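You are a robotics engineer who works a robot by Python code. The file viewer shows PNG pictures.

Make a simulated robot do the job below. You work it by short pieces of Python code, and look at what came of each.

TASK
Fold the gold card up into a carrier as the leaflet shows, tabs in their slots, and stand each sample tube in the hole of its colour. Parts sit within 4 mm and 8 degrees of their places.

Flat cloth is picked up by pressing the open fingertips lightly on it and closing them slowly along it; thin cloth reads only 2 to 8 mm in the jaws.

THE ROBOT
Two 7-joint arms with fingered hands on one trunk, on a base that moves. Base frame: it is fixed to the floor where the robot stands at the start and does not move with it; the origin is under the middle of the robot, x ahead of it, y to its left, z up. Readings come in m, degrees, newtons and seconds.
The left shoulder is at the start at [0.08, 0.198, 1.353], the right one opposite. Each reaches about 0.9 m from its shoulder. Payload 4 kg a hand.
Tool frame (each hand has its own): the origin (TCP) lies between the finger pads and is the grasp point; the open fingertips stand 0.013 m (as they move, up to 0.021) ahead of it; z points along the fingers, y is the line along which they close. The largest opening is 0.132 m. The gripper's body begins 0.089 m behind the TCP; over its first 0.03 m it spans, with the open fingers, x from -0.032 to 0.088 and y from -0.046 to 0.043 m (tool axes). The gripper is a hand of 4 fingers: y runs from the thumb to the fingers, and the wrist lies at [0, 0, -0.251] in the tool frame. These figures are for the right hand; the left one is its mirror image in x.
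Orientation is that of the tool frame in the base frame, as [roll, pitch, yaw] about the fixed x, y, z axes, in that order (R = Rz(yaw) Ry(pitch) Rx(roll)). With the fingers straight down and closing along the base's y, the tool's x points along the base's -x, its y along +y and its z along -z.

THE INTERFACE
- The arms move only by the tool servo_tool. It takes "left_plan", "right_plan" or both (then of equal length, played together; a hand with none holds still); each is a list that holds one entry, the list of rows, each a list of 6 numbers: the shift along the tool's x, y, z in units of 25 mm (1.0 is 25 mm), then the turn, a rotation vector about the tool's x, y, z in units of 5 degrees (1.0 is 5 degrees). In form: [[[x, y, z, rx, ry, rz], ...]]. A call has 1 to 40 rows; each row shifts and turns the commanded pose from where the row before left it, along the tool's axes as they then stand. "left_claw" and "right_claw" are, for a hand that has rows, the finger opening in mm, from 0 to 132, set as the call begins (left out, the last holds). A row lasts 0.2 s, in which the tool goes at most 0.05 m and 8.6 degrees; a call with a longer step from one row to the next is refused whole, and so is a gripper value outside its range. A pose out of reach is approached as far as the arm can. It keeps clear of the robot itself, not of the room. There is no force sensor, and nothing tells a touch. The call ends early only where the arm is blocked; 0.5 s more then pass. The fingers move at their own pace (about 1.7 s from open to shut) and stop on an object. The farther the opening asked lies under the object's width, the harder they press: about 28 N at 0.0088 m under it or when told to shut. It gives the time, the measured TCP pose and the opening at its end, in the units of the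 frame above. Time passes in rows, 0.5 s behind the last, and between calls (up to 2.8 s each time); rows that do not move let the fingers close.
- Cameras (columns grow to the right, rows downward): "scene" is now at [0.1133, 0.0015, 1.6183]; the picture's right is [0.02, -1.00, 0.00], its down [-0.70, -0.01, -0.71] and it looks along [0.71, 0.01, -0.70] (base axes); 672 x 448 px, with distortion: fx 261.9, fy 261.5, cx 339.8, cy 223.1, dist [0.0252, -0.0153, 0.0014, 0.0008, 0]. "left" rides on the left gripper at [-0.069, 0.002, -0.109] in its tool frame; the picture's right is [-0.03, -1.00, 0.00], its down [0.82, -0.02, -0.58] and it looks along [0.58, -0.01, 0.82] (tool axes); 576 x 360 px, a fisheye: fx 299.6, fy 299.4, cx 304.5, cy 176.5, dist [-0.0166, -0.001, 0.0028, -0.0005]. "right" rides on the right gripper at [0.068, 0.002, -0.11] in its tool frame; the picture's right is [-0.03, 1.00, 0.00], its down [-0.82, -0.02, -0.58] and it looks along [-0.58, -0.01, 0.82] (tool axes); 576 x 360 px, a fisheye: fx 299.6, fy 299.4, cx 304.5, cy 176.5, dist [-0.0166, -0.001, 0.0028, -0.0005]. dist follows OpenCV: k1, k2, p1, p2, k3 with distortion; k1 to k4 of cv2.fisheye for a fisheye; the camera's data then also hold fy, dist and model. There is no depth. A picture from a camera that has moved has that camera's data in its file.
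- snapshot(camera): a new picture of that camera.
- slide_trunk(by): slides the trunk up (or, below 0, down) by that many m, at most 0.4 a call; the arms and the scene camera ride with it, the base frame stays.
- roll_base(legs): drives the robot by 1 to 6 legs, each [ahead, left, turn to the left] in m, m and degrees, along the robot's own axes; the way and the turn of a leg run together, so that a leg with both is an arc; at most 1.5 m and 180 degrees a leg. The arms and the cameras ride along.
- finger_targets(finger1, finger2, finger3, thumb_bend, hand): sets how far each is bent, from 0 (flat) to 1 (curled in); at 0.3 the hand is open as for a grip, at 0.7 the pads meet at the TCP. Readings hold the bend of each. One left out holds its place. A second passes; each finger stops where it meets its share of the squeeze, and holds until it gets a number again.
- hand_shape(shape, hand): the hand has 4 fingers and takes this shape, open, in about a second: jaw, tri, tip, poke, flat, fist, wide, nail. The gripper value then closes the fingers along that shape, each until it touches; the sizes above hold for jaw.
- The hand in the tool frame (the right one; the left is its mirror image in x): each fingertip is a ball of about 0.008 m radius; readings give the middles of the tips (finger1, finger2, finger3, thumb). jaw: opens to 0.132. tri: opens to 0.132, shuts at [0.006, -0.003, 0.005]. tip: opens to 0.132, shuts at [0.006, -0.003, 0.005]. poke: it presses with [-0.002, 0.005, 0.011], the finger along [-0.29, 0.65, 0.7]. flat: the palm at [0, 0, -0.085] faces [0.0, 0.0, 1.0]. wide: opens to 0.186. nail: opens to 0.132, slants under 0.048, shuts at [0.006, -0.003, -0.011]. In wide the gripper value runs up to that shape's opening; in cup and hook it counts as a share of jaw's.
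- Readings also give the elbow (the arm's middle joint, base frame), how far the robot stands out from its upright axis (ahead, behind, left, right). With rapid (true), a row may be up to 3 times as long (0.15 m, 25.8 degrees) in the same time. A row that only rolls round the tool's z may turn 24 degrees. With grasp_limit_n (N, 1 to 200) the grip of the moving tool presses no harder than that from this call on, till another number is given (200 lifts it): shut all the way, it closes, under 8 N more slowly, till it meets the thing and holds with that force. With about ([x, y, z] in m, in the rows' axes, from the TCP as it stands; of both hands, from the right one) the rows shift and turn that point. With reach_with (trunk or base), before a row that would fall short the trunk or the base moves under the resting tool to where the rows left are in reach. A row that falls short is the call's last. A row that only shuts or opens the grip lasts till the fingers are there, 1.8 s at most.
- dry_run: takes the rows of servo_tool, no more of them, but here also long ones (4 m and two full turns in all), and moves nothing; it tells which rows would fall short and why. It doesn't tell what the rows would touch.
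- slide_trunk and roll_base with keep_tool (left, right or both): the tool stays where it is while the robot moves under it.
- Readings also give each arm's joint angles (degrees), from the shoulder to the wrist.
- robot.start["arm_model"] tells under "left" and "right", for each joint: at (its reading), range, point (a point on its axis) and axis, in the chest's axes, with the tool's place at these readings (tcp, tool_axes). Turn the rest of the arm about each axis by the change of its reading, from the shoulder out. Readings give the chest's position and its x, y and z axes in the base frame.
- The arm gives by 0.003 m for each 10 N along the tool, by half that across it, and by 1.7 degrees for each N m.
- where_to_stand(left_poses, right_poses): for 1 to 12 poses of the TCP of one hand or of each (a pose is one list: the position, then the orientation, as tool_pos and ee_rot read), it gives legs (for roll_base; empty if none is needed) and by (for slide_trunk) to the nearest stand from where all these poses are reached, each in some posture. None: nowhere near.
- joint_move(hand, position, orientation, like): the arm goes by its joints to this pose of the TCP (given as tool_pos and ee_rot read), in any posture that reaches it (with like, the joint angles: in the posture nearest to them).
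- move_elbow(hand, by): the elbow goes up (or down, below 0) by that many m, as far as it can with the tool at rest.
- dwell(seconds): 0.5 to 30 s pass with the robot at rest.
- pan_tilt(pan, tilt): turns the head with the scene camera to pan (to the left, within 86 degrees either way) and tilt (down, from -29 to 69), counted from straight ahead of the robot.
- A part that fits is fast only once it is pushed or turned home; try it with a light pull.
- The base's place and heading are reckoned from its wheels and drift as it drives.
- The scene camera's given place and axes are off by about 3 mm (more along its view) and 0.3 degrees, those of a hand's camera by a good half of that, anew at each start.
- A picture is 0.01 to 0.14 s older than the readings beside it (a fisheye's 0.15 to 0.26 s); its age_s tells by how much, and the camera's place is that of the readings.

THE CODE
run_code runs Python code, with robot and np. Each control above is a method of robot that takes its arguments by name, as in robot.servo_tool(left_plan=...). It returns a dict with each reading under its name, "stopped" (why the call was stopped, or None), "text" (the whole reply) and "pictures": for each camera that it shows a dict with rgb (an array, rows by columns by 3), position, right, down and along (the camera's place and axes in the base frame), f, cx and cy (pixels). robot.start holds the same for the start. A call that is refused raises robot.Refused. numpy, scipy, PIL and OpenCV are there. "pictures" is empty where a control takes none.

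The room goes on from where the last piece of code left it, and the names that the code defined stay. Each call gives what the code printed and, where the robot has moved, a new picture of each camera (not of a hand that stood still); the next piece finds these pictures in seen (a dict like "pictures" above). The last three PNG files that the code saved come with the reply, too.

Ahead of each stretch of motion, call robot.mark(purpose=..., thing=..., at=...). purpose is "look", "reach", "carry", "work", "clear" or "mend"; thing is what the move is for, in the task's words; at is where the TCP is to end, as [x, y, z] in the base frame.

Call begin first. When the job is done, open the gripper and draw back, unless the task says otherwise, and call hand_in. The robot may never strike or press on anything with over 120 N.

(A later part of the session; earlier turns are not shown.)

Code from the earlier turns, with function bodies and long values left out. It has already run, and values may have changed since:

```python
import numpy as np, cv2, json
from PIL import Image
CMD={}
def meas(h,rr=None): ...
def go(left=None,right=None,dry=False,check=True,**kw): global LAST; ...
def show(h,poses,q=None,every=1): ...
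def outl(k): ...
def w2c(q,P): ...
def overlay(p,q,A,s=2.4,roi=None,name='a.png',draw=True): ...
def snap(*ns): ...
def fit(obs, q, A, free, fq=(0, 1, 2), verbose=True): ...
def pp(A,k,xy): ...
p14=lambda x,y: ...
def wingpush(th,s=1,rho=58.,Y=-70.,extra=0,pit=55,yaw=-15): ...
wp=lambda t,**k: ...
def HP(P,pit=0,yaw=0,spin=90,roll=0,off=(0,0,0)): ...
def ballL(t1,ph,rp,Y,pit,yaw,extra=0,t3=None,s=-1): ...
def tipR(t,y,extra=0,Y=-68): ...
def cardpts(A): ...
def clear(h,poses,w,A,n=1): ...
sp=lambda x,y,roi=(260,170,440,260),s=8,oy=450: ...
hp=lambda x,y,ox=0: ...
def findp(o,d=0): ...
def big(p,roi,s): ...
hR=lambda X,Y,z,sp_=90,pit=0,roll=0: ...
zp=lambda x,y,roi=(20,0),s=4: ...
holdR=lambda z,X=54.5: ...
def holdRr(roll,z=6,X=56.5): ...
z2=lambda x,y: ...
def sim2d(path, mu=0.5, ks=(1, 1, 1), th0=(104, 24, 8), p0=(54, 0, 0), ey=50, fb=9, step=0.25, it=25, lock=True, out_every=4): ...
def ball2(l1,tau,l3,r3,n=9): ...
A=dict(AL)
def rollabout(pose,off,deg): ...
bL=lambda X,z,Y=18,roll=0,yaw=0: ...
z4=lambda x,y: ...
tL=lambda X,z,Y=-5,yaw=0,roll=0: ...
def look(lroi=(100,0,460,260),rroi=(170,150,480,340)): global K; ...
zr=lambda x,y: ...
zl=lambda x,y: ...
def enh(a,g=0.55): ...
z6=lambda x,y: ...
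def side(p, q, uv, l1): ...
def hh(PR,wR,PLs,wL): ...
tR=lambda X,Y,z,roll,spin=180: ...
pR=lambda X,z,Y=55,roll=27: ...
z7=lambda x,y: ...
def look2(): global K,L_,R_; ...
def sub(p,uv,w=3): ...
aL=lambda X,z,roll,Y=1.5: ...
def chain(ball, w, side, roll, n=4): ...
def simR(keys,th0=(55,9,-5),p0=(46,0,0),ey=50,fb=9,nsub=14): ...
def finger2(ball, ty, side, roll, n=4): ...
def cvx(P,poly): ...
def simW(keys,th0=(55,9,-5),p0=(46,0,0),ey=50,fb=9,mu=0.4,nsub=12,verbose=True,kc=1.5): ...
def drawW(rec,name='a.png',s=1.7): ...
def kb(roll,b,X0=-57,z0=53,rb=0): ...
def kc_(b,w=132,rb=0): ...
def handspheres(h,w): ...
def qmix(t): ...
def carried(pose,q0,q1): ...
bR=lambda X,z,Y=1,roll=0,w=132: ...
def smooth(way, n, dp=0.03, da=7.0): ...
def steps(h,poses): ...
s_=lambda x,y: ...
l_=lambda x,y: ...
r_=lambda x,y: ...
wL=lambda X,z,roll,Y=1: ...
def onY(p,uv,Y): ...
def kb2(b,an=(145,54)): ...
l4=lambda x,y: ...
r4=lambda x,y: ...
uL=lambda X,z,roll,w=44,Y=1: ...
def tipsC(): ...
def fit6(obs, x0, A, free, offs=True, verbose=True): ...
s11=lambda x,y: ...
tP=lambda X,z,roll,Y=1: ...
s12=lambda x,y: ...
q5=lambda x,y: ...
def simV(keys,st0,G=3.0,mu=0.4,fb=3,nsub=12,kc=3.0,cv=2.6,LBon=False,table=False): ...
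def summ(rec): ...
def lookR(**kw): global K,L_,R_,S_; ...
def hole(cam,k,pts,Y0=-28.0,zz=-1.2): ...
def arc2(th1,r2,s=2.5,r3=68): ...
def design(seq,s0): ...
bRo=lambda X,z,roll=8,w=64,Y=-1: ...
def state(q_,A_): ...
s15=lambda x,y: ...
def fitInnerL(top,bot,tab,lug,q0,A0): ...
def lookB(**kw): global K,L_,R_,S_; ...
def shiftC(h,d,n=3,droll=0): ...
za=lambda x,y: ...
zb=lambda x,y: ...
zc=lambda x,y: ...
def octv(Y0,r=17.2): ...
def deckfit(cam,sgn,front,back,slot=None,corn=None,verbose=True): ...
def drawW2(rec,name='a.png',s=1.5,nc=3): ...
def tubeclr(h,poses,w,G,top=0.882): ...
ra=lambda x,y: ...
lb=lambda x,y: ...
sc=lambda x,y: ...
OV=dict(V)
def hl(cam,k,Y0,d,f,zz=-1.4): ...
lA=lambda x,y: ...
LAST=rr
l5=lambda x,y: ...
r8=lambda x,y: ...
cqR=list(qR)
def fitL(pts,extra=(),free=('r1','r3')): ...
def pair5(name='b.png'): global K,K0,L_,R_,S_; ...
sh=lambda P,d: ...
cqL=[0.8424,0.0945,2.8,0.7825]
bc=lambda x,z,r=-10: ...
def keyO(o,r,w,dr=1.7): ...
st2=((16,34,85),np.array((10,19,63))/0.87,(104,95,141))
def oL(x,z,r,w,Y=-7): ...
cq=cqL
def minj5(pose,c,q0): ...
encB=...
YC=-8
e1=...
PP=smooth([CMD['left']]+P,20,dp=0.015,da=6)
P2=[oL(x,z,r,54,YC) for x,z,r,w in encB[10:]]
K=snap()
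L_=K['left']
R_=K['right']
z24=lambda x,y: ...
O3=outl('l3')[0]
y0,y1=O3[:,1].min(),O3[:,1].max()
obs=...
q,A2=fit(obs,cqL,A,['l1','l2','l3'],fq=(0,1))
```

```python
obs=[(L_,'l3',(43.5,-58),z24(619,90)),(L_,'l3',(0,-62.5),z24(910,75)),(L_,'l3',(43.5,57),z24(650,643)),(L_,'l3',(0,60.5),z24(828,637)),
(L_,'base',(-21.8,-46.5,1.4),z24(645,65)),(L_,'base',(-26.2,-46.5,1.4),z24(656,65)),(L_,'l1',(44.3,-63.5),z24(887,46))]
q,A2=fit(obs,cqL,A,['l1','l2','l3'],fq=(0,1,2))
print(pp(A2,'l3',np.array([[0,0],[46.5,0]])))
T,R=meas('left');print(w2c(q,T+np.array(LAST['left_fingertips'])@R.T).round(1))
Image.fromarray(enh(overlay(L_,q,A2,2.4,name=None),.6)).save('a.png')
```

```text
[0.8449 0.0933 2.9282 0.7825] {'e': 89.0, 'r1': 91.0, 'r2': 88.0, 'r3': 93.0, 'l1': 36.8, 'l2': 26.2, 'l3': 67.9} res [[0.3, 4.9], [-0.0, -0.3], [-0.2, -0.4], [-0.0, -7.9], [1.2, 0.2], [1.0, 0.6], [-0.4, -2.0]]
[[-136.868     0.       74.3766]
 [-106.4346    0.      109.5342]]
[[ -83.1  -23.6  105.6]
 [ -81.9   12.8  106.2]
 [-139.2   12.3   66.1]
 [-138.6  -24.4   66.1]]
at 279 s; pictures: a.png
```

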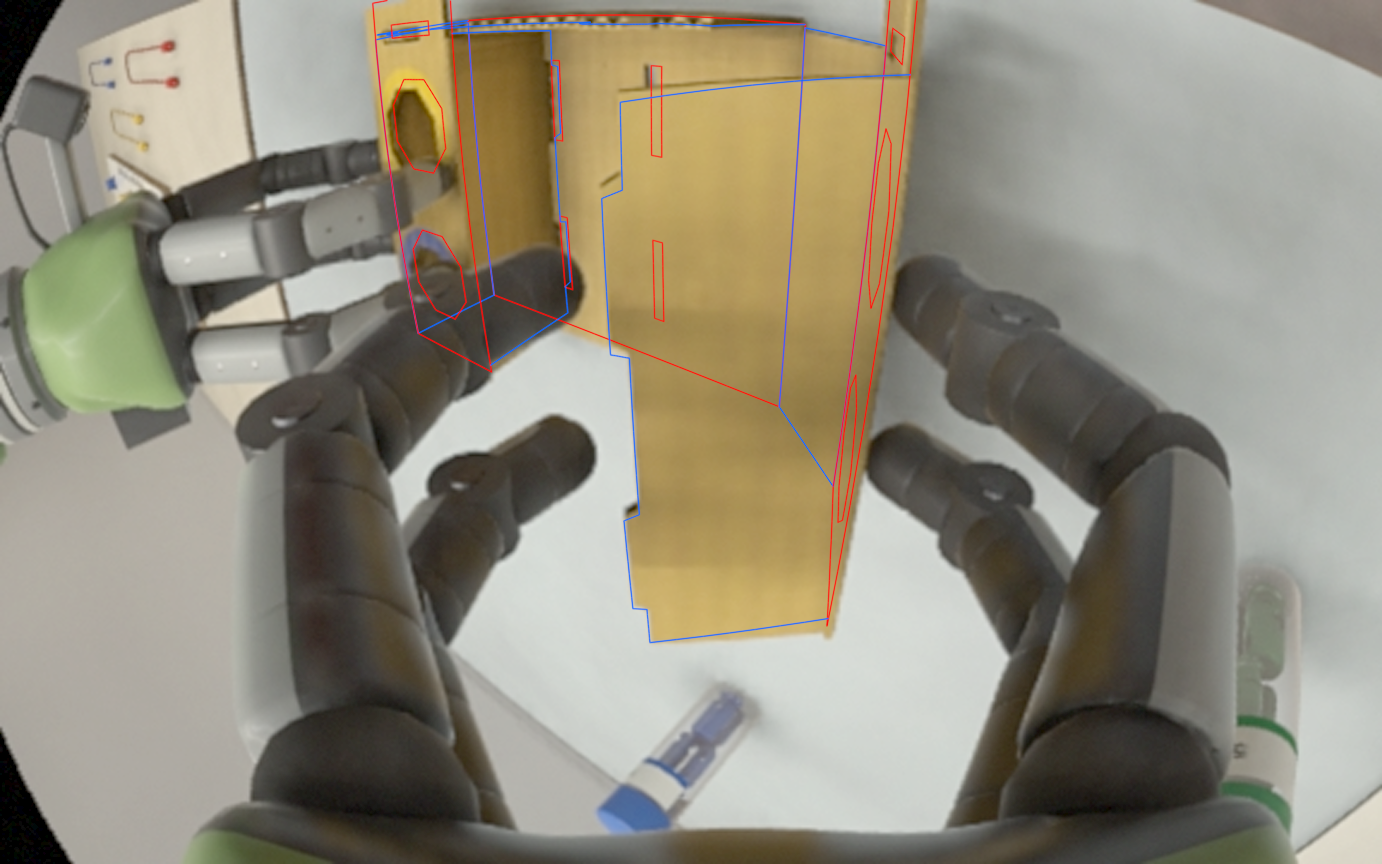

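```python
cq=cqL=[0.8440,0.0937,2.9,0.7825]
e2=[(128,76,36),(117,82,36),(95,83.5,36),(80,76,36),(78,64,36)]
P=[oL(x,z,r,60,YC) for x,z,r in e2]
PP=smooth([CMD['left']]+P,9,dp=0.015,da=6);steps('left',PP)
go(left=PP,left_claw=60)
A.update(l1=86,l2=36,l3=66)
K=snap();L_=K['left'];R_=K['right'];S_=K['scene'];tipsC()
Image.fromarray(enh(overlay(L_,cqL,A,2.4,name=None),.6)).save('a.png')
Image.fromarray(enh(overlay(R_,cqR,A,2.4,name=None),.7)).save('b.png')
```

```text
left mm [5, 10, 10, 10, 10, 10, 11, 8, 6] deg [0.3, 0.6, 0.0, 0.0, 0.0, 0.0, 0.0, 0.0, 0.0]
t 281.2 stopped None
  left pos [ 1.2169 -0.5278  0.8712] err mm [-1.3  2.3 -1.7] deg [ 0.1  0.1 -0. ] w 0.0598 q [2.9, -3.5, 42.4, 76.0, 163.0, 142.2, 49.3]
  right pos [ 1.332  -0.571   0.8273] err mm [-2.3  2.1  3.6] deg [0.5 0.8 0.2] w 0.0456 q [-10.1, 9.9, 24.6, 80.6, 137.9, 146.5, 45.1]
NOTE ["left joints allow a turn about the tool's z of: [220.0, -120.0]"]
left [[-19.3, -24.7, 106.8], [-18.6, 12.1, 107.2], [-78.9, 12.0, 63.4], [-80.5, -25.4, 63.0]]
right [[29.7, -17.5, 55.5], [28.4, 18.9, 54.9], [86.1, 18.7, 35.1], [86.6, -17.2, 33.5]]
at 282 s; pictures: scene, left, a.png, b.png
```

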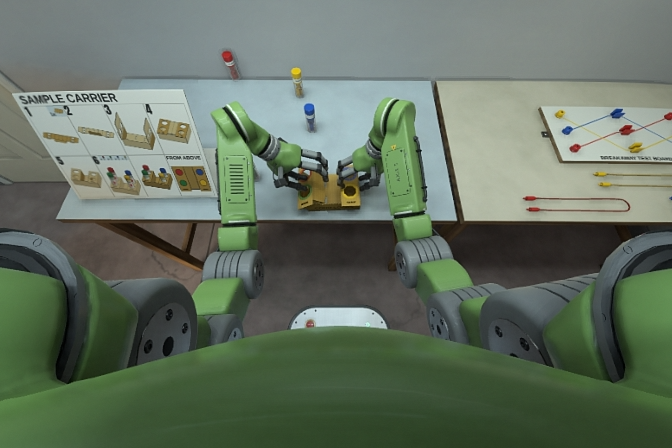

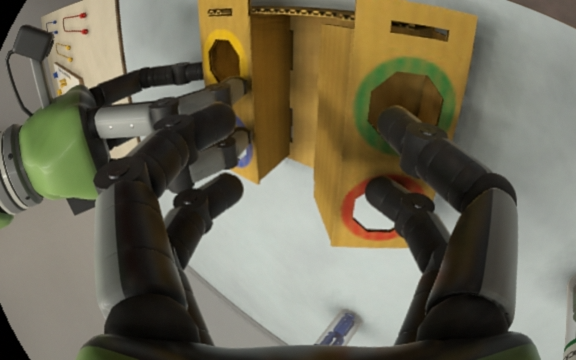

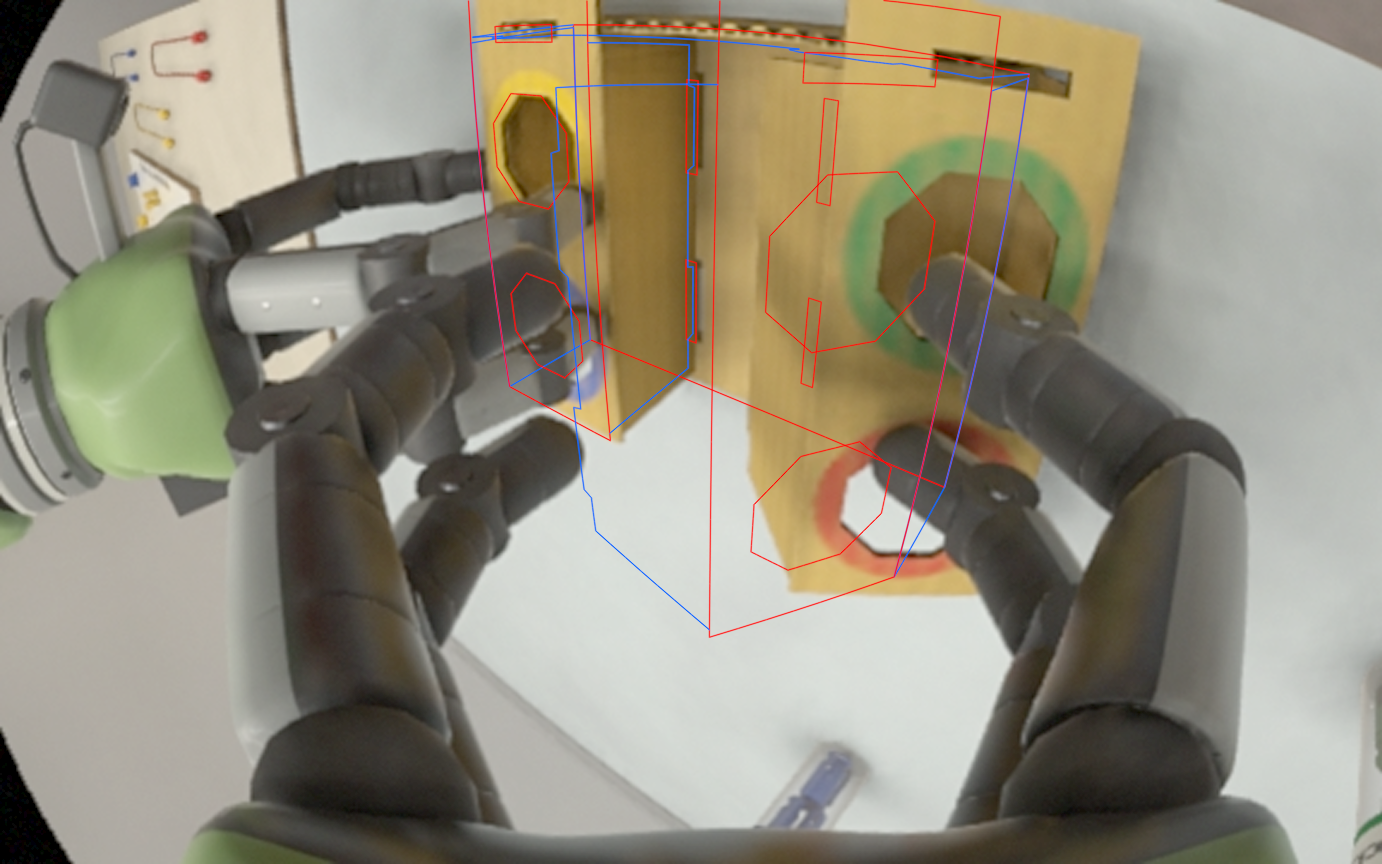

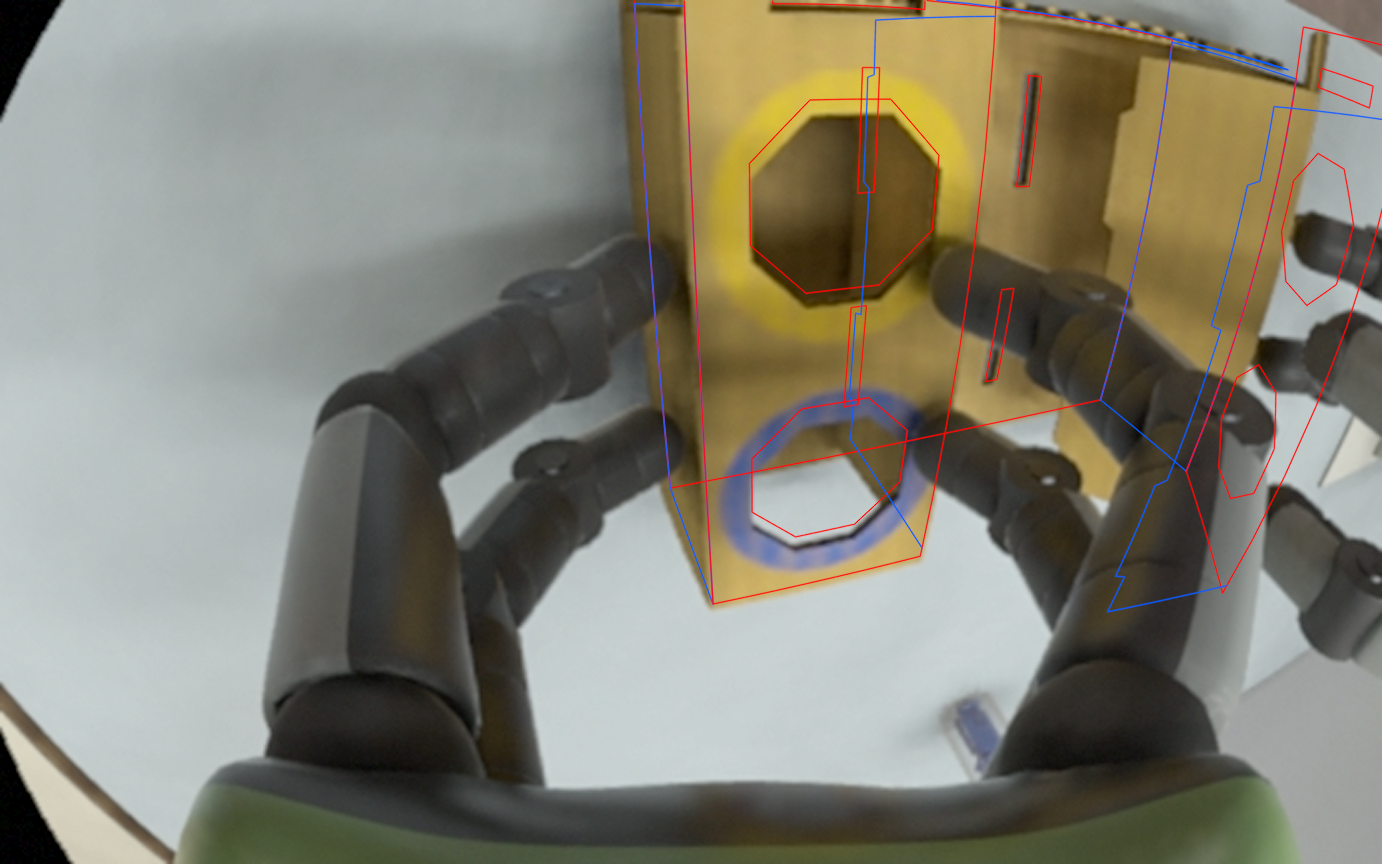

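```python
print(OV);print([L.round(1).tolist() for L in outl('l2')[1:]])
Image.fromarray(enh(big(L_,(270,0,510,270),5),.6)).save('a.png')
Image.fromarray(enh(big(R_,(396,0,576,270),5),.6)).save('b.png')
```

```text
{'fo': (-7.1, -17.2), 'fi': (7.1, -17.2), 'if': (17.2, -7.1), 'ib': (17.2, 7.1), 'bi': (7.1, 17.2), 'bo': (-7.1, 17.2), 'ob': (-17.2, 7.1), 'of': (-17.2, -7.1)}
[[[13.5, -67.5], [39.5, -67.5], [39.5, -62.5], [13.5, -62.5], [13.5, -67.5]], [[43.9, 36.6], [33.8, 46.7], [19.6, 46.7], [9.5, 36.6], [9.5, 22.4], [19.6, 12.3], [33.8, 12.3], [43.9, 22.4], [43.9, 36.6]], [[43.9, -22.4], [33.8, -12.3], [19.6, -12.3], [9.5, -22.4], [9.5, -36.6], [19.6, -46.7], [33.8, -46.7], [43.9, -36.6], [43.9, -22.4]]]
at 282 s; pictures: a.png, b.png
```

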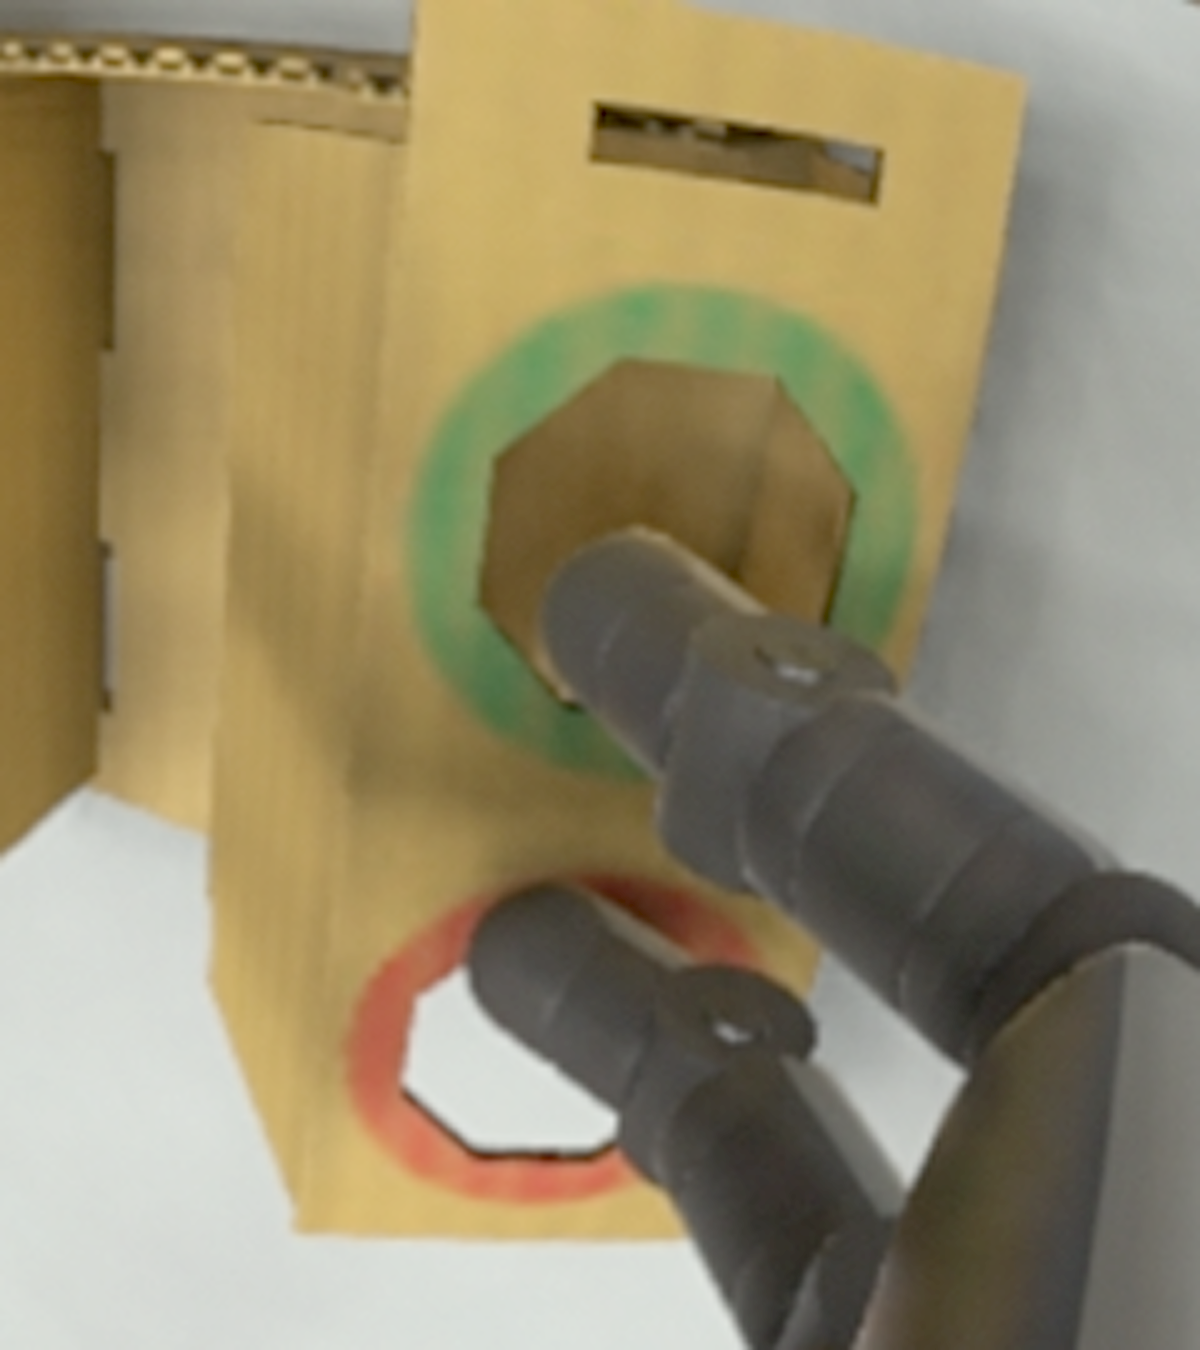

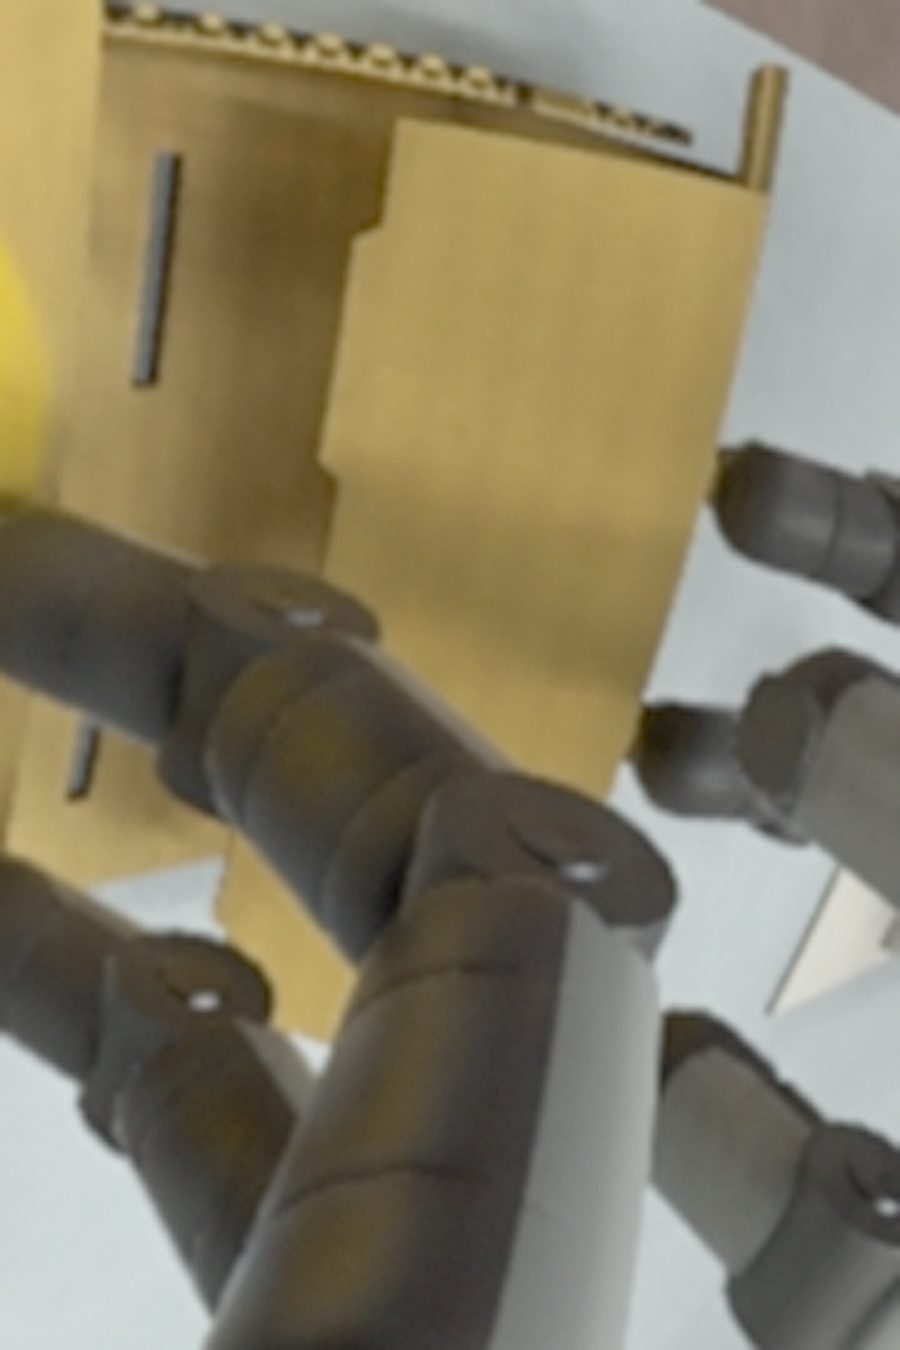

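```python
zl=lambda x,y:((x+.5)/5-.5+270,(y+.5)/5-.5)
zr=lambda x,y:((x+.5)/5-.5+396,(y+.5)/5-.5)
oL_=[(L_,'l2',(0,-77,-1.3),zl(1026,76)),(L_,'l2',(53.7,63.5,-1.3),zl(295,1232)),
(L_,'l2',(13.5,-67.5,-1.3),zl(885,148)),(L_,'l2',(39.5,-67.5,-1.3),zl(592,100)),(L_,'l2',(39.5,-62.5,-1.3),zl(588,160)),(L_,'l2',(13.5,-62.5,-1.3),zl(878,208)),
(L_,'l3',(43.5,-58,-1.3),zl(250,121)),(L_,'l3',(43.5,57,-1.3),zl(210,985)),
(L_,'base',(21.8,-46.5,1.4),zl(116,152)),(L_,'base',(21.8,-15.5,1.4),zl(114,349)),(L_,'base',(21.8,15.5,1.4),zl(112,545)),(L_,'base',(21.8,46.5,1.4),zl(112,711))]
oL_+=hl(L_,'l2',-28.5,dict(fi=(620,357),fo=(780,376),of=(858,494),ib=(478,602),**{'if':(495,460)}),zl)+hl(L_,'l2',30.5,dict(ib=(399,1095),bi=(468,1160),bo=(590,1163)),zl)
q,A2=fit(oL_,cqL,A,['l1','l2','l3'])
print(pp(A2,'l2',np.array([[0,0],[53.7,0]])),pp(A2,'l3',np.array([[46.5,0]])))
oR_=[(R_,'l3',(43.5,-58,-1.3),zr(396,118)),(R_,'l3',(43.5,-45,-1.3),zr(383,225)),(R_,'l3',(46.5,-44,-1.3),zr(352,238)),(R_,'l3',(46.5,-18,-1.3),zr(319,458)),(R_,'l3',(0,-62.5,-1.3),zr(768,194)),(R_,'l2',(53.7,-77),zr(772,66)),(R_,'l3',(46.5,44,-1.3),zr(215,915)),
(R_,'base',(-21.8,-46.5,1.4),zr(160,152)),(R_,'base',(-26.2,-46.5,1.4),zr(183,155)),(R_,'base',(-26.2,-15.5,1.4),zr(157,387)),(R_,'base',(-21.8,-15.5,1.4),zr(134,385)),(R_,'base',(-21.8,46.5,1.4),zr(67,800))]
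qr,A3=fit(oR_,cqR,A2,['l1','l2','l3'])
T,R=meas('left');print(w2c(q,T+np.array(LAST['left_fingertips'])@R.T).round(1))
Image.fromarray(enh(overlay(L_,q,A2,2.4,name=None),.6)).save('a.png')
```

```text
[0.8406 0.0909 2.6932 0.7825] {'e': 89.0, 'r1': 91.0, 'r2': 88.0, 'r3': 93.0, 'l1': 56.7, 'l2': 88.5, 'l3': 77.6} res [[1.2, 0.0], [-0.4, 2.3], [-0.5, 0.0], [-0.4, -0.3], [-0.8, -0.5], [-0.8, -0.9], [0.3, 0.7], [-0.5, -1.7], [0.5, 0.4], [0.1, 0.8], [-0.0, -1.0], [-0.4, -0.3], [1.2, 0.3], [-0.0, 0.3], [0.2, 0.5], [-0.2, 1.3], [0.3, -0.1], [0.2, -0.2], [1.2, -0.5], [-0.1, -1.1]]
[[-101.3314    0.       37.0199]
 [ -57.24      0.       67.6733]] [[-23.13     0.      36.0702]]
[0.8473 0.0903 2.4848 0.7825] {'e': 89.0, 'r1': 91.0, 'r2': 88.0, 'r3': 93.0, 'l1': 48.5, 'l2': 98.6, 'l3': 70.9} res [[0.3, -0.1], [-0.1, 1.7], [0.6, -0.4], [-0.1, 0.3], [-0.5, -2.3], [1.5, -2.0], [-0.9, -0.6], [-0.2, 0.5], [0.6, 0.4], [0.4, 0.3], [-0.3, 0.7], [-0.6, -0.2]]
[[-15.7 -22.2 106.8]
 [-15.2  14.6 107.2]
 [-75.4  14.3  63.4]
 [-76.9 -23.1  63. ]]
at 282 s; pictures: a.png
```

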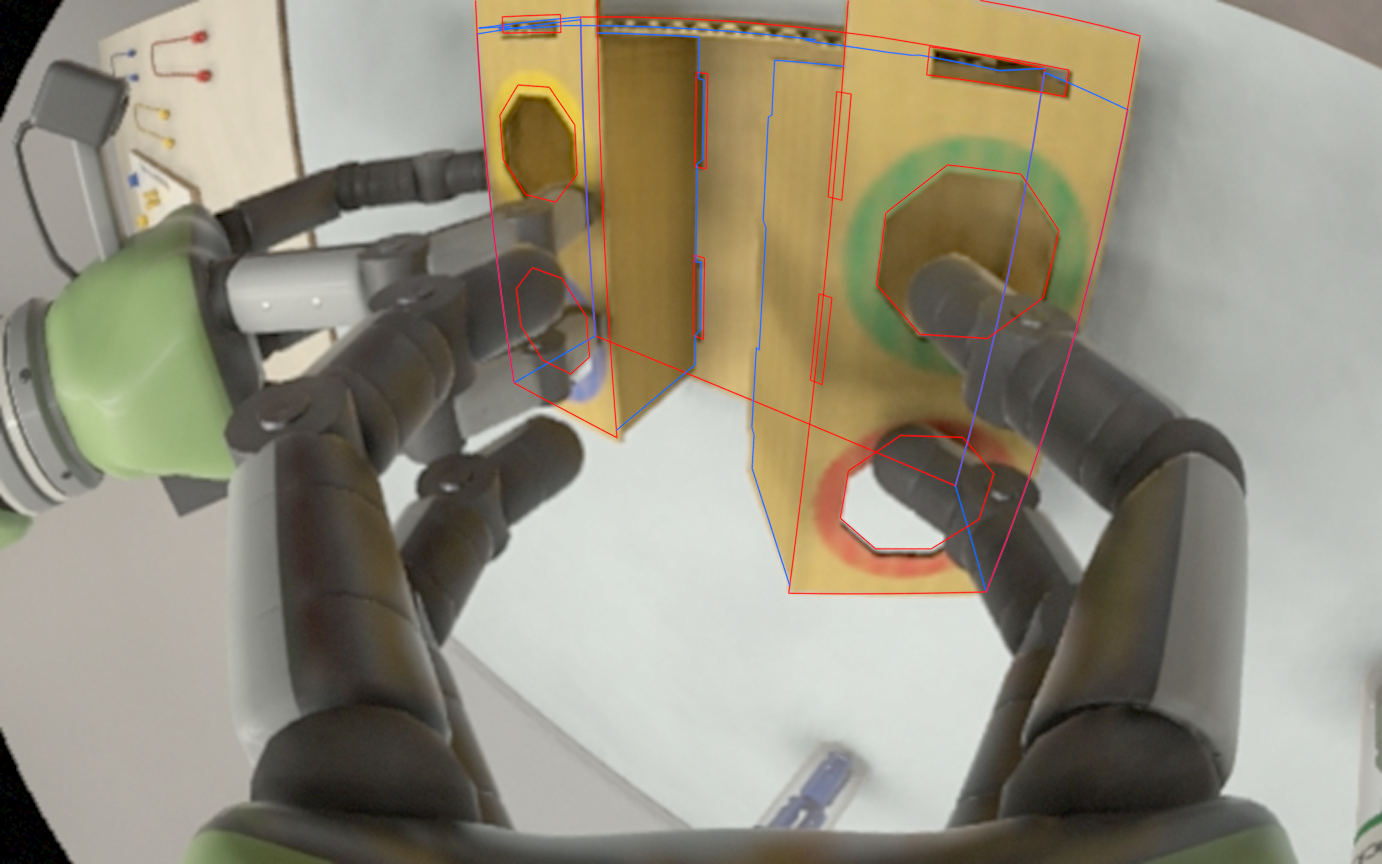

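```python
eh=[(135,83,10,64)]+[(x,z-1,r,54) for x,z,r in e1[:5]]+[(137,66,35,54)]+[(x+1,z-1,r,60) for x,z,r in e2]
RES={}
for mu in(0.5,0.8,1.0,1.3,2.0):
    st,rec=simV([keyO((x,z),r,w) for x,z,r,w in eh],st2,mu=mu,nsub=10);print(mu);summ(rec[5:]);RES[mu]=st
```

```text
0.5
  b [ 80. 106.] th [37. 30. 64.] hinge [133.  76.] tip [102. 111.] [(13, 1, 45, 0.8)]
  b [ 68. 120.] th [42. 33. 64.] hinge [123.  82.] tip [ 88. 112.] [(13, 1, 48, 0.9)]
  b [ 57. 126.] th [50. 34. 64.] hinge [111.  87.] tip [ 72. 112.] [(13, 1, 48, 0.9)]
  b [ 35. 127.] th [61. 42. 64.] hinge [86. 91.] tip [ 41. 102.] [(13, 1, 43, 1.5)]
  b [ 20. 120.] th [74. 42. 64.] hinge [65. 91.] tip [18. 90.] [(13, 1, 32, 1.9)]
  b [ 18. 108.] th [82. 41. 64.] hinge [53. 89.] tip [ 7. 83.] [(13, 1, 18, 2.7)]
0.8
  b [ 80. 106.] th [10. 54. 99.] hinge [144.  56.] tip [99. 70.] [(13, 2, 9, 2.4)]
  b [ 68. 120.] th [20. 51. 96.] hinge [136.  66.] tip [91. 76.] [(13, 2, 9, 1.7)]
  b [ 57. 126.] th [27. 53. 95.] hinge [126.  73.] tip [80. 77.] [(13, 2, 8, 1.7)]
  b [ 35. 127.] th [29. 55. 95.] hinge [122.  75.] tip [76. 76.] [(13, 2, 26, 1.1)]
  b [ 20. 120.] th [ 29.  60. 103.] hinge [117.  75.] tip [72. 66.] [(13, 2, 35, 1.4)]
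  b [ 18. 108.] th [ 21.  73. 108.] hinge [114.  69.] tip [71. 52.] [(13, 2, 35, 1.8)]
1.0
  b [ 80. 106.] th [  9.  43. 101.] hinge [153.  50.] tip [112.  70.] [(13, 2, 21, 2.4)]
  b [ 68. 120.] th [17. 44. 96.] hinge [146.  60.] tip [103.  78.] [(13, 2, 21, 1.7)]
  b [ 57. 126.] th [24. 46. 95.] hinge [136.  68.] tip [91. 81.] [(13, 2, 20, 1.7)]
  b [ 35. 127.] th [30. 60. 92.] hinge [115.  76.] tip [68. 74.] [(13, 2, 18, 1.6)]
  b [ 20. 120.] th [30. 78. 90.] hinge [100.  73.] tip [55. 59.] [(13, 2, 17, 1.4)]
  b [ 18. 108.] th [18. 95. 90.] hinge [97. 63.] tip [55. 44.] [(13, 2, 16, 2.0)]
1.3
  b [ 80. 106.] th [  9.  43. 101.] hinge [154.  50.] tip [112.  70.] [(13, 2, 22, 2.4)]
  b [ 68. 120.] th [17. 43. 96.] hinge [146.  59.] tip [104.  78.] [(13, 2, 21, 1.7)]
  b [ 57. 126.] th [24. 46. 95.] hinge [136.  68.] tip [91. 81.] [(13, 2, 21, 1.7)]
  b [ 35. 127.] th [30. 60. 93.] hinge [115.  76.] tip [69. 74.] [(13, 2, 18, 1.6)]
  b [ 20. 120.] th [30. 78. 90.] hinge [100.  73.] tip [55. 59.] [(13, 2, 17, 1.4)]
  b [ 18. 108.] th [19. 96. 90.] hinge [97. 63.] tip [55. 44.] [(13, 2, 16, 2.0)]
2.0
  b [ 80. 106.] th [  9.  43. 101.] hinge [154.  50.] tip [112.  70.] [(13, 2, 22, 2.4)]
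  b [ 68. 120.] th [17. 43. 96.] hinge [146.  59.] tip [104.  78.] [(13, 2, 21, 1.7)]
  b [ 57. 126.] th [24. 46. 95.] hinge [136.  68.] tip [91. 81.] [(13, 2, 20, 1.7)]
  b [ 35. 127.] th [30. 60. 92.] hinge [115.  76.] tip [69. 74.] [(13, 2, 18, 1.6)]
  b [ 20. 120.] th [30. 78. 90.] hinge [99. 73.] tip [55. 59.] [(13, 2, 16, 1.4)]
  b [ 18. 108.] th [19. 96. 90.] hinge [97. 63.] tip [54. 44.] [(13, 2, 16, 2.0)]
at 282 s; pictures: none, as the robot has not moved
```

```python
st3=((37,28,65),np.array([11.5,21.8,72.4]),(104,95,141))
eh=[(137,66,35,54)]+[(x-1,z-1,r,60) for x,z,r in e2]
for mu in(0.7,1.0,1.3,2.0):
    st,rec=simV([keyO((x,z),r,w) for x,z,r,w in eh],st3,mu=mu,nsub=10);print(mu);summ(rec);RES[mu]=st;print(st)
```

```text
0.7
  b [ 66. 120.] th [44. 32. 65.] hinge [121.  83.] tip [ 85. 112.] [(13, 1, 47, 0.9)]
  b [ 55. 126.] th [52. 33. 64.] hinge [109.  88.] tip [ 69. 112.] [(13, 1, 47, 0.9)]
  b [ 33. 127.] th [61. 45. 64.] hinge [84. 90.] tip [38. 98.] [(13, 1, 43, 1.7)]
  b [ 18. 120.] th [74. 47. 64.] hinge [62. 89.] tip [16. 85.] [(13, 1, 33, 2.3)]
  b [ 16. 108.] th [82. 47. 64.] hinge [49. 86.] tip [ 4. 75.] [(13, 1, 18, 3.6)]
(array([82.0736, 46.8647, 63.8632]), array([52.7736, 21.8   , 72.4   ]), array([104.,  95., 141.]))
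1.0
  b [ 66. 120.] th [45. 31. 65.] hinge [121.  83.] tip [ 85. 113.] [(13, 1, 46, 0.8)]
  b [ 55. 126.] th [52. 32. 64.] hinge [109.  89.] tip [ 69. 113.] [(13, 1, 46, 0.9)]
  b [ 33. 127.] th [60. 46. 64.] hinge [84. 90.] tip [38. 98.] [(13, 1, 43, 1.8)]
  b [ 18. 120.] th [61. 67. 64.] hinge [65. 81.] tip [19. 71.] [(13, 1, 40, 2.4)]
  b [ 16. 108.] th [53. 92. 64.] hinge [60. 66.] tip [19. 44.] [(13, 1, 37, 2.8)]
(array([52.7557, 92.2158, 63.8623]), array([32.1675, 62.9158, 72.4   ]), array([104.,  95., 141.]))
1.3
  b [ 66. 120.] th [45. 30. 65.] hinge [121.  83.] tip [ 86. 113.] [(13, 1, 46, 0.8)]
  b [ 55. 126.] th [53. 31. 64.] hinge [109.  89.] tip [ 70. 113.] [(13, 1, 46, 0.8)]
  b [ 33. 127.] th [60. 46. 64.] hinge [84. 90.] tip [38. 98.] [(13, 1, 43, 1.7)]
  b [ 18. 120.] th [61. 68. 64.] hinge [65. 81.] tip [20. 71.] [(13, 1, 40, 2.4)]
  b [ 16. 108.] th [52. 93. 64.] hinge [60. 66.] tip [19. 43.] [(13, 1, 38, 2.8)]
(array([52.1671, 92.7773, 63.8639]), array([31.6046, 63.4773, 72.4   ]), array([104.,  95., 141.]))
2.0
  b [ 66. 120.] th [46. 30. 65.] hinge [122.  84.] tip [ 86. 114.] [(13, 1, 46, 0.7)]
  b [ 55. 126.] th [53. 30. 64.] hinge [109.  89.] tip [ 70. 114.] [(13, 1, 46, 0.7)]
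  b [ 33. 127.] th [60. 45. 64.] hinge [84. 90.] tip [38. 98.] [(13, 1, 43, 1.7)]
  b [ 18. 120.] th [61. 68. 64.] hinge [65. 81.] tip [20. 71.] [(13, 1, 40, 2.4)]
  b [ 16. 108.] th [52. 93. 64.] hinge [60. 66.] tip [19. 43.] [(13, 1, 38, 2.8)]
(array([52.131 , 92.8114, 63.8632]), array([31.6339, 63.5114, 72.4   ]), array([104.,  95., 141.]))
at 282 s; pictures: none, as the robot has not moved
```

```python
st4=((53,92,66),np.array([32,63,75.]),(104,95,141))
T1=[(79,63,36,60),(95,66,36,76),(112,64,36,92),(130,56,36,100),(135,38,36,100),(130,20,36,100),(122,17,36,100),(117,25,36,100),(110,32,36,100),(101,38,36,100),(92,41,33,80),(84.5,42,30,62)]
T2=[(84.5,42,24,62),(84.5,41,18,62),(84.5,40,15,56),(84.5,38,10,56),(84.5,35,6,56),(84.5,30,3,56),(84.5,25,2,56),(84.5,24,2,52),(84.5,23,2,50)]
for mu in(1.0,0.4):
    st,rec=simV([keyO((x,z),r,w) for x,z,r,w in T1+T2],st4,mu=mu,nsub=10);print(mu);summ(rec)
    if mu==1: drawW2(rec,'a.png',s=1.0,nc=4)
```

```text
1.0
  b [ 21. 120.] th [45. 78. 66.] hinge [80. 76.] tip [34. 70.] [(13, 1, 36, 1.4)]
  b [ 25. 127.] th [34. 70. 66.] hinge [101.  77.] tip [56. 85.] [(13, 1, 38, 0.8)]
  b [ 36. 124.] th [29. 58. 66.] hinge [119.  75.] tip [77. 97.] []
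  b [ 41. 106.] th [29. 57. 66.] hinge [119.  75.] tip [79. 97.] []
  b [36. 88.] th [29. 57. 66.] hinge [120.  75.] tip [79. 97.] []
  b [28. 85.] th [29. 56. 66.] hinge [120.  75.] tip [80. 98.] [(13, 1, 0, 0.1)]
  b [23. 93.] th [41. 56. 66.] hinge [104.  82.] tip [60. 96.] [(13, 0, 44, 0.8)]
  b [ 16. 100.] th [53. 56. 65.] hinge [86. 86.] tip [40. 91.] [(13, 0, 44, 1.5)]
  b [  7. 106.] th [67. 56. 65.] hinge [65. 86.] tip [19. 79.] [(13, 0, 44, 2.2)]
  b [11. 93.] th [80. 56. 65.] hinge [47. 81.] tip [ 3. 65.] [(13, 0, 43, 2.4)]
  b [17. 81.] th [90. 56. 65.] hinge [33. 75.] tip [-7. 51.] [(13, 0, 42, 2.5)]
  b [13. 74.] th [90. 55. 65.] hinge [33. 75.] tip [-7. 51.] [(13, 0, 42, 2.3)]
  b [10. 65.] th [90. 61. 66.] hinge [30. 70.] tip [-7. 43.] [(0, 2, 19, 0.3), (13, 0, 41, 1.7)]
  b [15. 59.] th [89. 63. 86.] hinge [30. 69.] tip [ 5. 29.] [(0, 2, 16, 3.8), (13, 0, 40, 5.6)]
  b [14. 51.] th [90. 72. 85.] hinge [26. 61.] tip [ 8. 19.] [(0, 2, 15, 2.8), (13, 0, 38, 4.2)]
  b [13. 43.] th [90. 80. 82.] hinge [24. 54.] tip [10. 10.] [(0, 2, 14, 2.4), (13, 0, 35, 3.5)]
  b [13. 34.] th [90. 88. 77.] hinge [24. 46.] tip [12.  1.] [(0, 2, 15, 2.5), (13, 0, 30, 2.7)]
  b [13. 28.] th [89. 88. 81.] hinge [24. 47.] tip [15.  1.] [(0, 2, 21, 4.2), (13, 0, 25, 4.7)]
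  b [17. 26.] th [89. 87. 93.] hinge [24. 48.] tip [24.  1.] [(0, 2, 21, 3.8), (13, 0, 24, 4.6)]
  b [19. 25.] th [89. 89. 94.] hinge [24. 47.] tip [25.  0.] [(0, 2, 21, 20.0), (1, 2, 15, 1.5), (13, 0, 23, 6.7)]
0.4
  b [ 21. 120.] th [45. 77. 66.] hinge [79. 77.] tip [33. 70.] [(13, 1, 36, 1.4)]
  b [ 25. 127.] th [38. 64. 66.] hinge [101.  80.] tip [56. 90.] [(13, 1, 36, 0.4)]
  b [ 36. 124.] th [30. 58. 66.] hinge [117.  76.] tip [75. 97.] []
  b [ 41. 106.] th [30. 57. 66.] hinge [118.  76.] tip [77. 97.] []
  b [36. 88.] th [30. 57. 66.] hinge [119.  75.] tip [78. 97.] []
  b [28. 85.] th [29. 56. 66.] hinge [120.  75.] tip [79. 98.] []
  b [23. 93.] th [41. 56. 66.] hinge [104.  82.] tip [60. 96.] [(13, 0, 44, 0.9)]
  b [ 16. 100.] th [53. 56. 65.] hinge [86. 86.] tip [40. 91.] [(13, 0, 44, 1.6)]
  b [  7. 106.] th [67. 56. 65.] hinge [65. 86.] tip [19. 79.] [(13, 0, 44, 2.2)]
  b [11. 93.] th [80. 56. 65.] hinge [47. 81.] tip [ 3. 65.] [(13, 0, 43, 2.4)]
  b [17. 81.] th [90. 55. 65.] hinge [33. 75.] tip [-7. 51.] [(13, 0, 42, 2.5)]
  b [13. 74.] th [90. 55. 65.] hinge [33. 75.] tip [-7. 51.] [(13, 0, 42, 2.3)]
  b [10. 65.] th [90. 61. 66.] hinge [30. 71.] tip [-7. 43.] [(0, 2, 19, 0.4), (13, 0, 41, 1.9)]
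  b [15. 59.] th [89. 64. 85.] hinge [29. 68.] tip [ 5. 28.] [(0, 2, 15, 3.8), (13, 0, 40, 5.6)]
  b [14. 51.] th [90. 73. 84.] hinge [26. 61.] tip [ 7. 18.] [(0, 2, 14, 2.8), (13, 0, 38, 4.1)]
  b [13. 43.] th [90. 81. 81.] hinge [24. 53.] tip [9. 9.] [(0, 2, 13, 2.3), (13, 0, 35, 3.2)]
  b [13. 34.] th [90. 87. 79.] hinge [24. 48.] tip [12.  3.] [(0, 2, 16, 2.3), (13, 0, 30, 3.0)]
  b [13. 28.] th [89. 88. 82.] hinge [24. 47.] tip [15.  1.] [(0, 2, 21, 2.6), (13, 0, 25, 4.5)]
  b [17. 26.] th [89. 87. 93.] hinge [24. 48.] tip [24.  1.] [(0, 2, 21, 3.8), (13, 0, 24, 4.5)]
  b [19. 25.] th [89. 88. 94.] hinge [24. 47.] tip [25.  0.] [(0, 2, 21, 19.8), (1, 2, 16, 1.4), (13, 0, 23, 6.6)]
at 282 s; pictures: a.png
```

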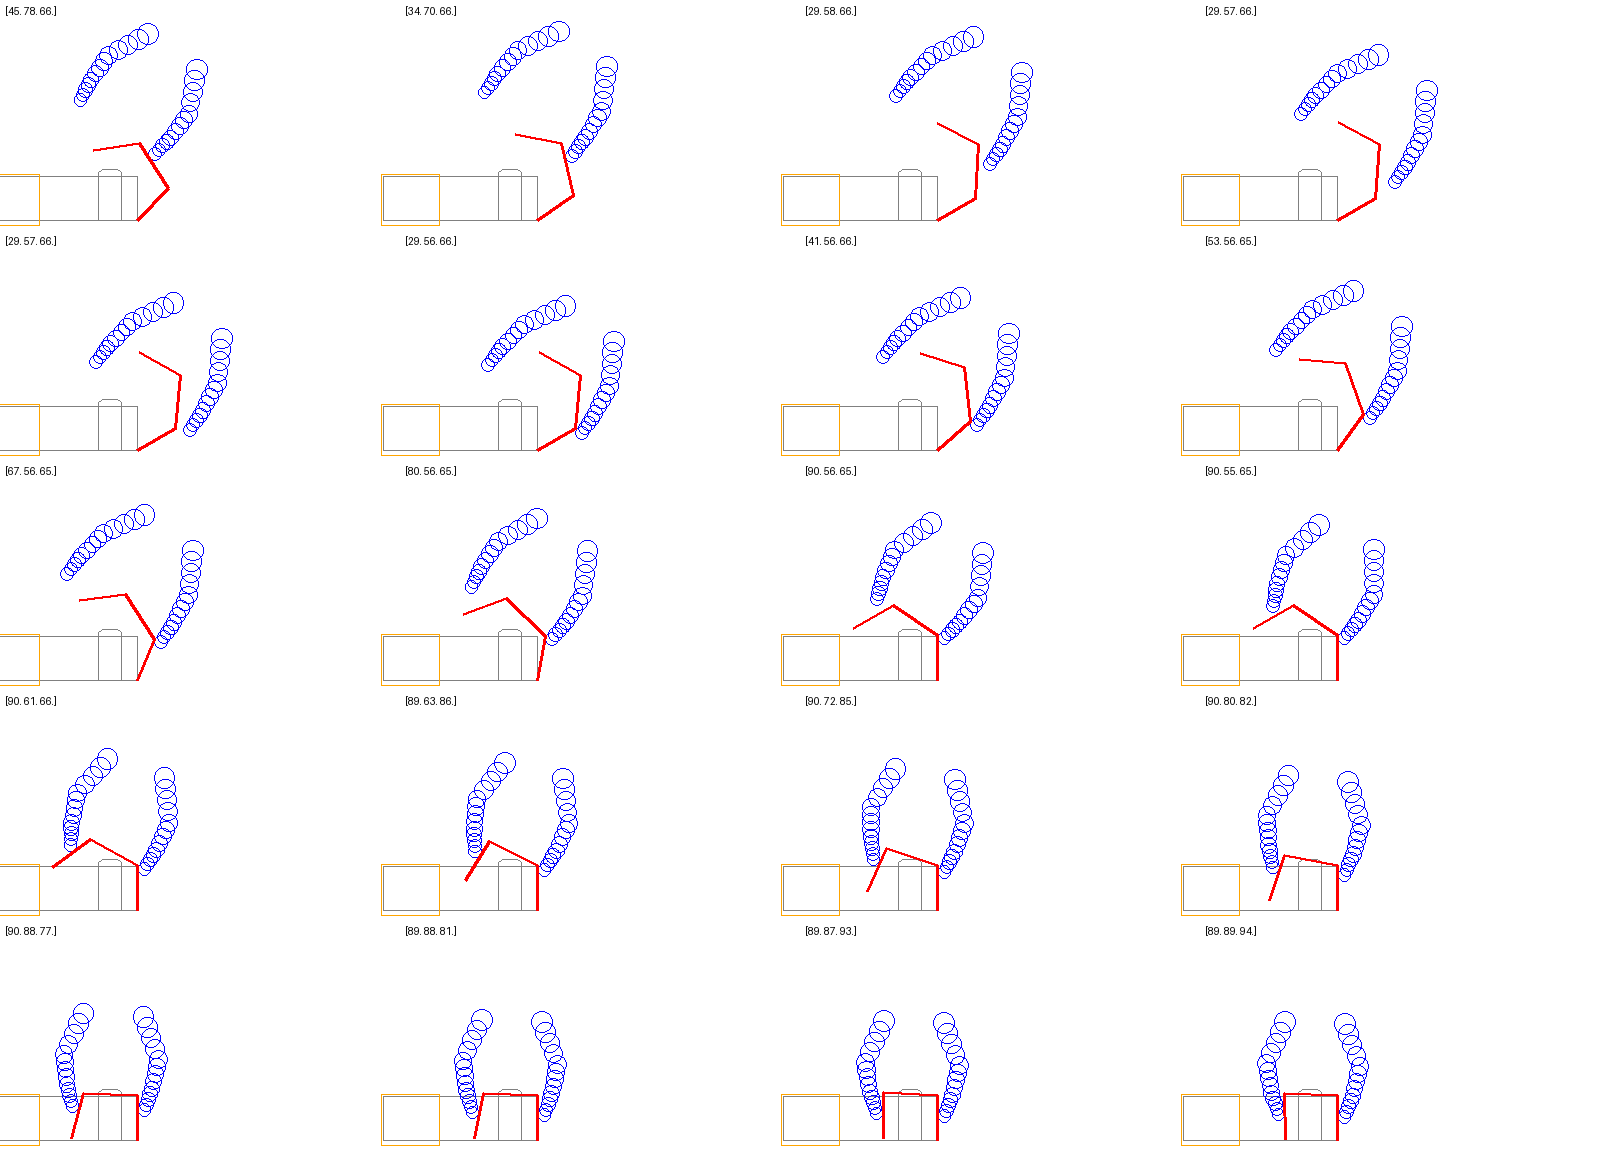

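```python
T1=[(84,64,36,68,-8),(96,66,36,82,-8),(112,65,36,96,-8),(128,60,36,100,-8),(139,48,36,100,-7),(140,34,36,100,-5),(135,22,36,100,-4),(131,19,36,100,-4)]
PP=[oL(*k) for k in T1];steps('left',PP)
tubeclr('left',PP,[100][0],np.array([0.602,0.140]))
hh([CMD['right']]*len(PP),50,PP,100)
robot.mark(purpose='work',thing='left side wall of the gold card',at=PP[-1][0].tolist())
go(left=PP,left_claw=100)
A.update(l1=26,l2=55,l3=67)
K=snap();L_=K['left'];R_=K['right'];S_=K['scene'];tipsC()
Image.fromarray(enh(overlay(L_,cqL,A,2.4,name=None),.6)).save('a.png')
Image.fromarray(enh(overlay(R_,cqR,A,2.4,name=None),.7)).save('b.png')
```

```text
left mm [4, 9, 11, 15, 16, 14, 13, 5] deg [0.0, 0.0, 0.0, 0.0, 0.0, 0.0, 0.0, 0.0]
['palm 95', 'f3.8 92', 'f3.8 83', 'f3.8 70', 'f3.9 59', 'palm 51', 'palm 48', 'palm 49']
0:f1.8/f1.0 32 | 1:f1.8/f1.0 41 | 2:f1.8/f1.0 51 | 3:f1.8/f1.0 62 | 4:f2.8/f2.0 69 | 5:f1.8/f1.0 68 | 6:f1.7/f1.0 63 | 7:f1.6/f1.0 59
t 283.6 stopped None
  left pos [ 1.1844 -0.511   0.8389] err mm [-1.7  0.6 -0.7] deg [-0.  -0.1  0. ] w 0.1005 q [7.9, -2.4, 39.1, 73.8, 163.6, 141.2, 43.4]
  right pos [ 1.3321 -0.5711  0.8272] err mm [-2.2  2.   3.5] deg [0.5 0.8 0.3] w 0.0456 q [-10.1, 9.8, 25.5, 80.5, 137.0, 147.8, 44.2]
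NOTE ["left joints allow a turn about the tool's z of: [210.0, -130.0]"]
left [[-39.2, -22.0, 86.7], [-39.3, 14.0, 86.7], [-132.7, 14.0, 17.7], [-131.6, -22.0, 17.3]]
right [[29.8, -17.6, 55.4], [28.5, 18.8, 54.8], [86.2, 18.7, 35.0], [86.8, -17.2, 33.4]]
at 284 s; pictures: scene, left, a.png, b.png
```

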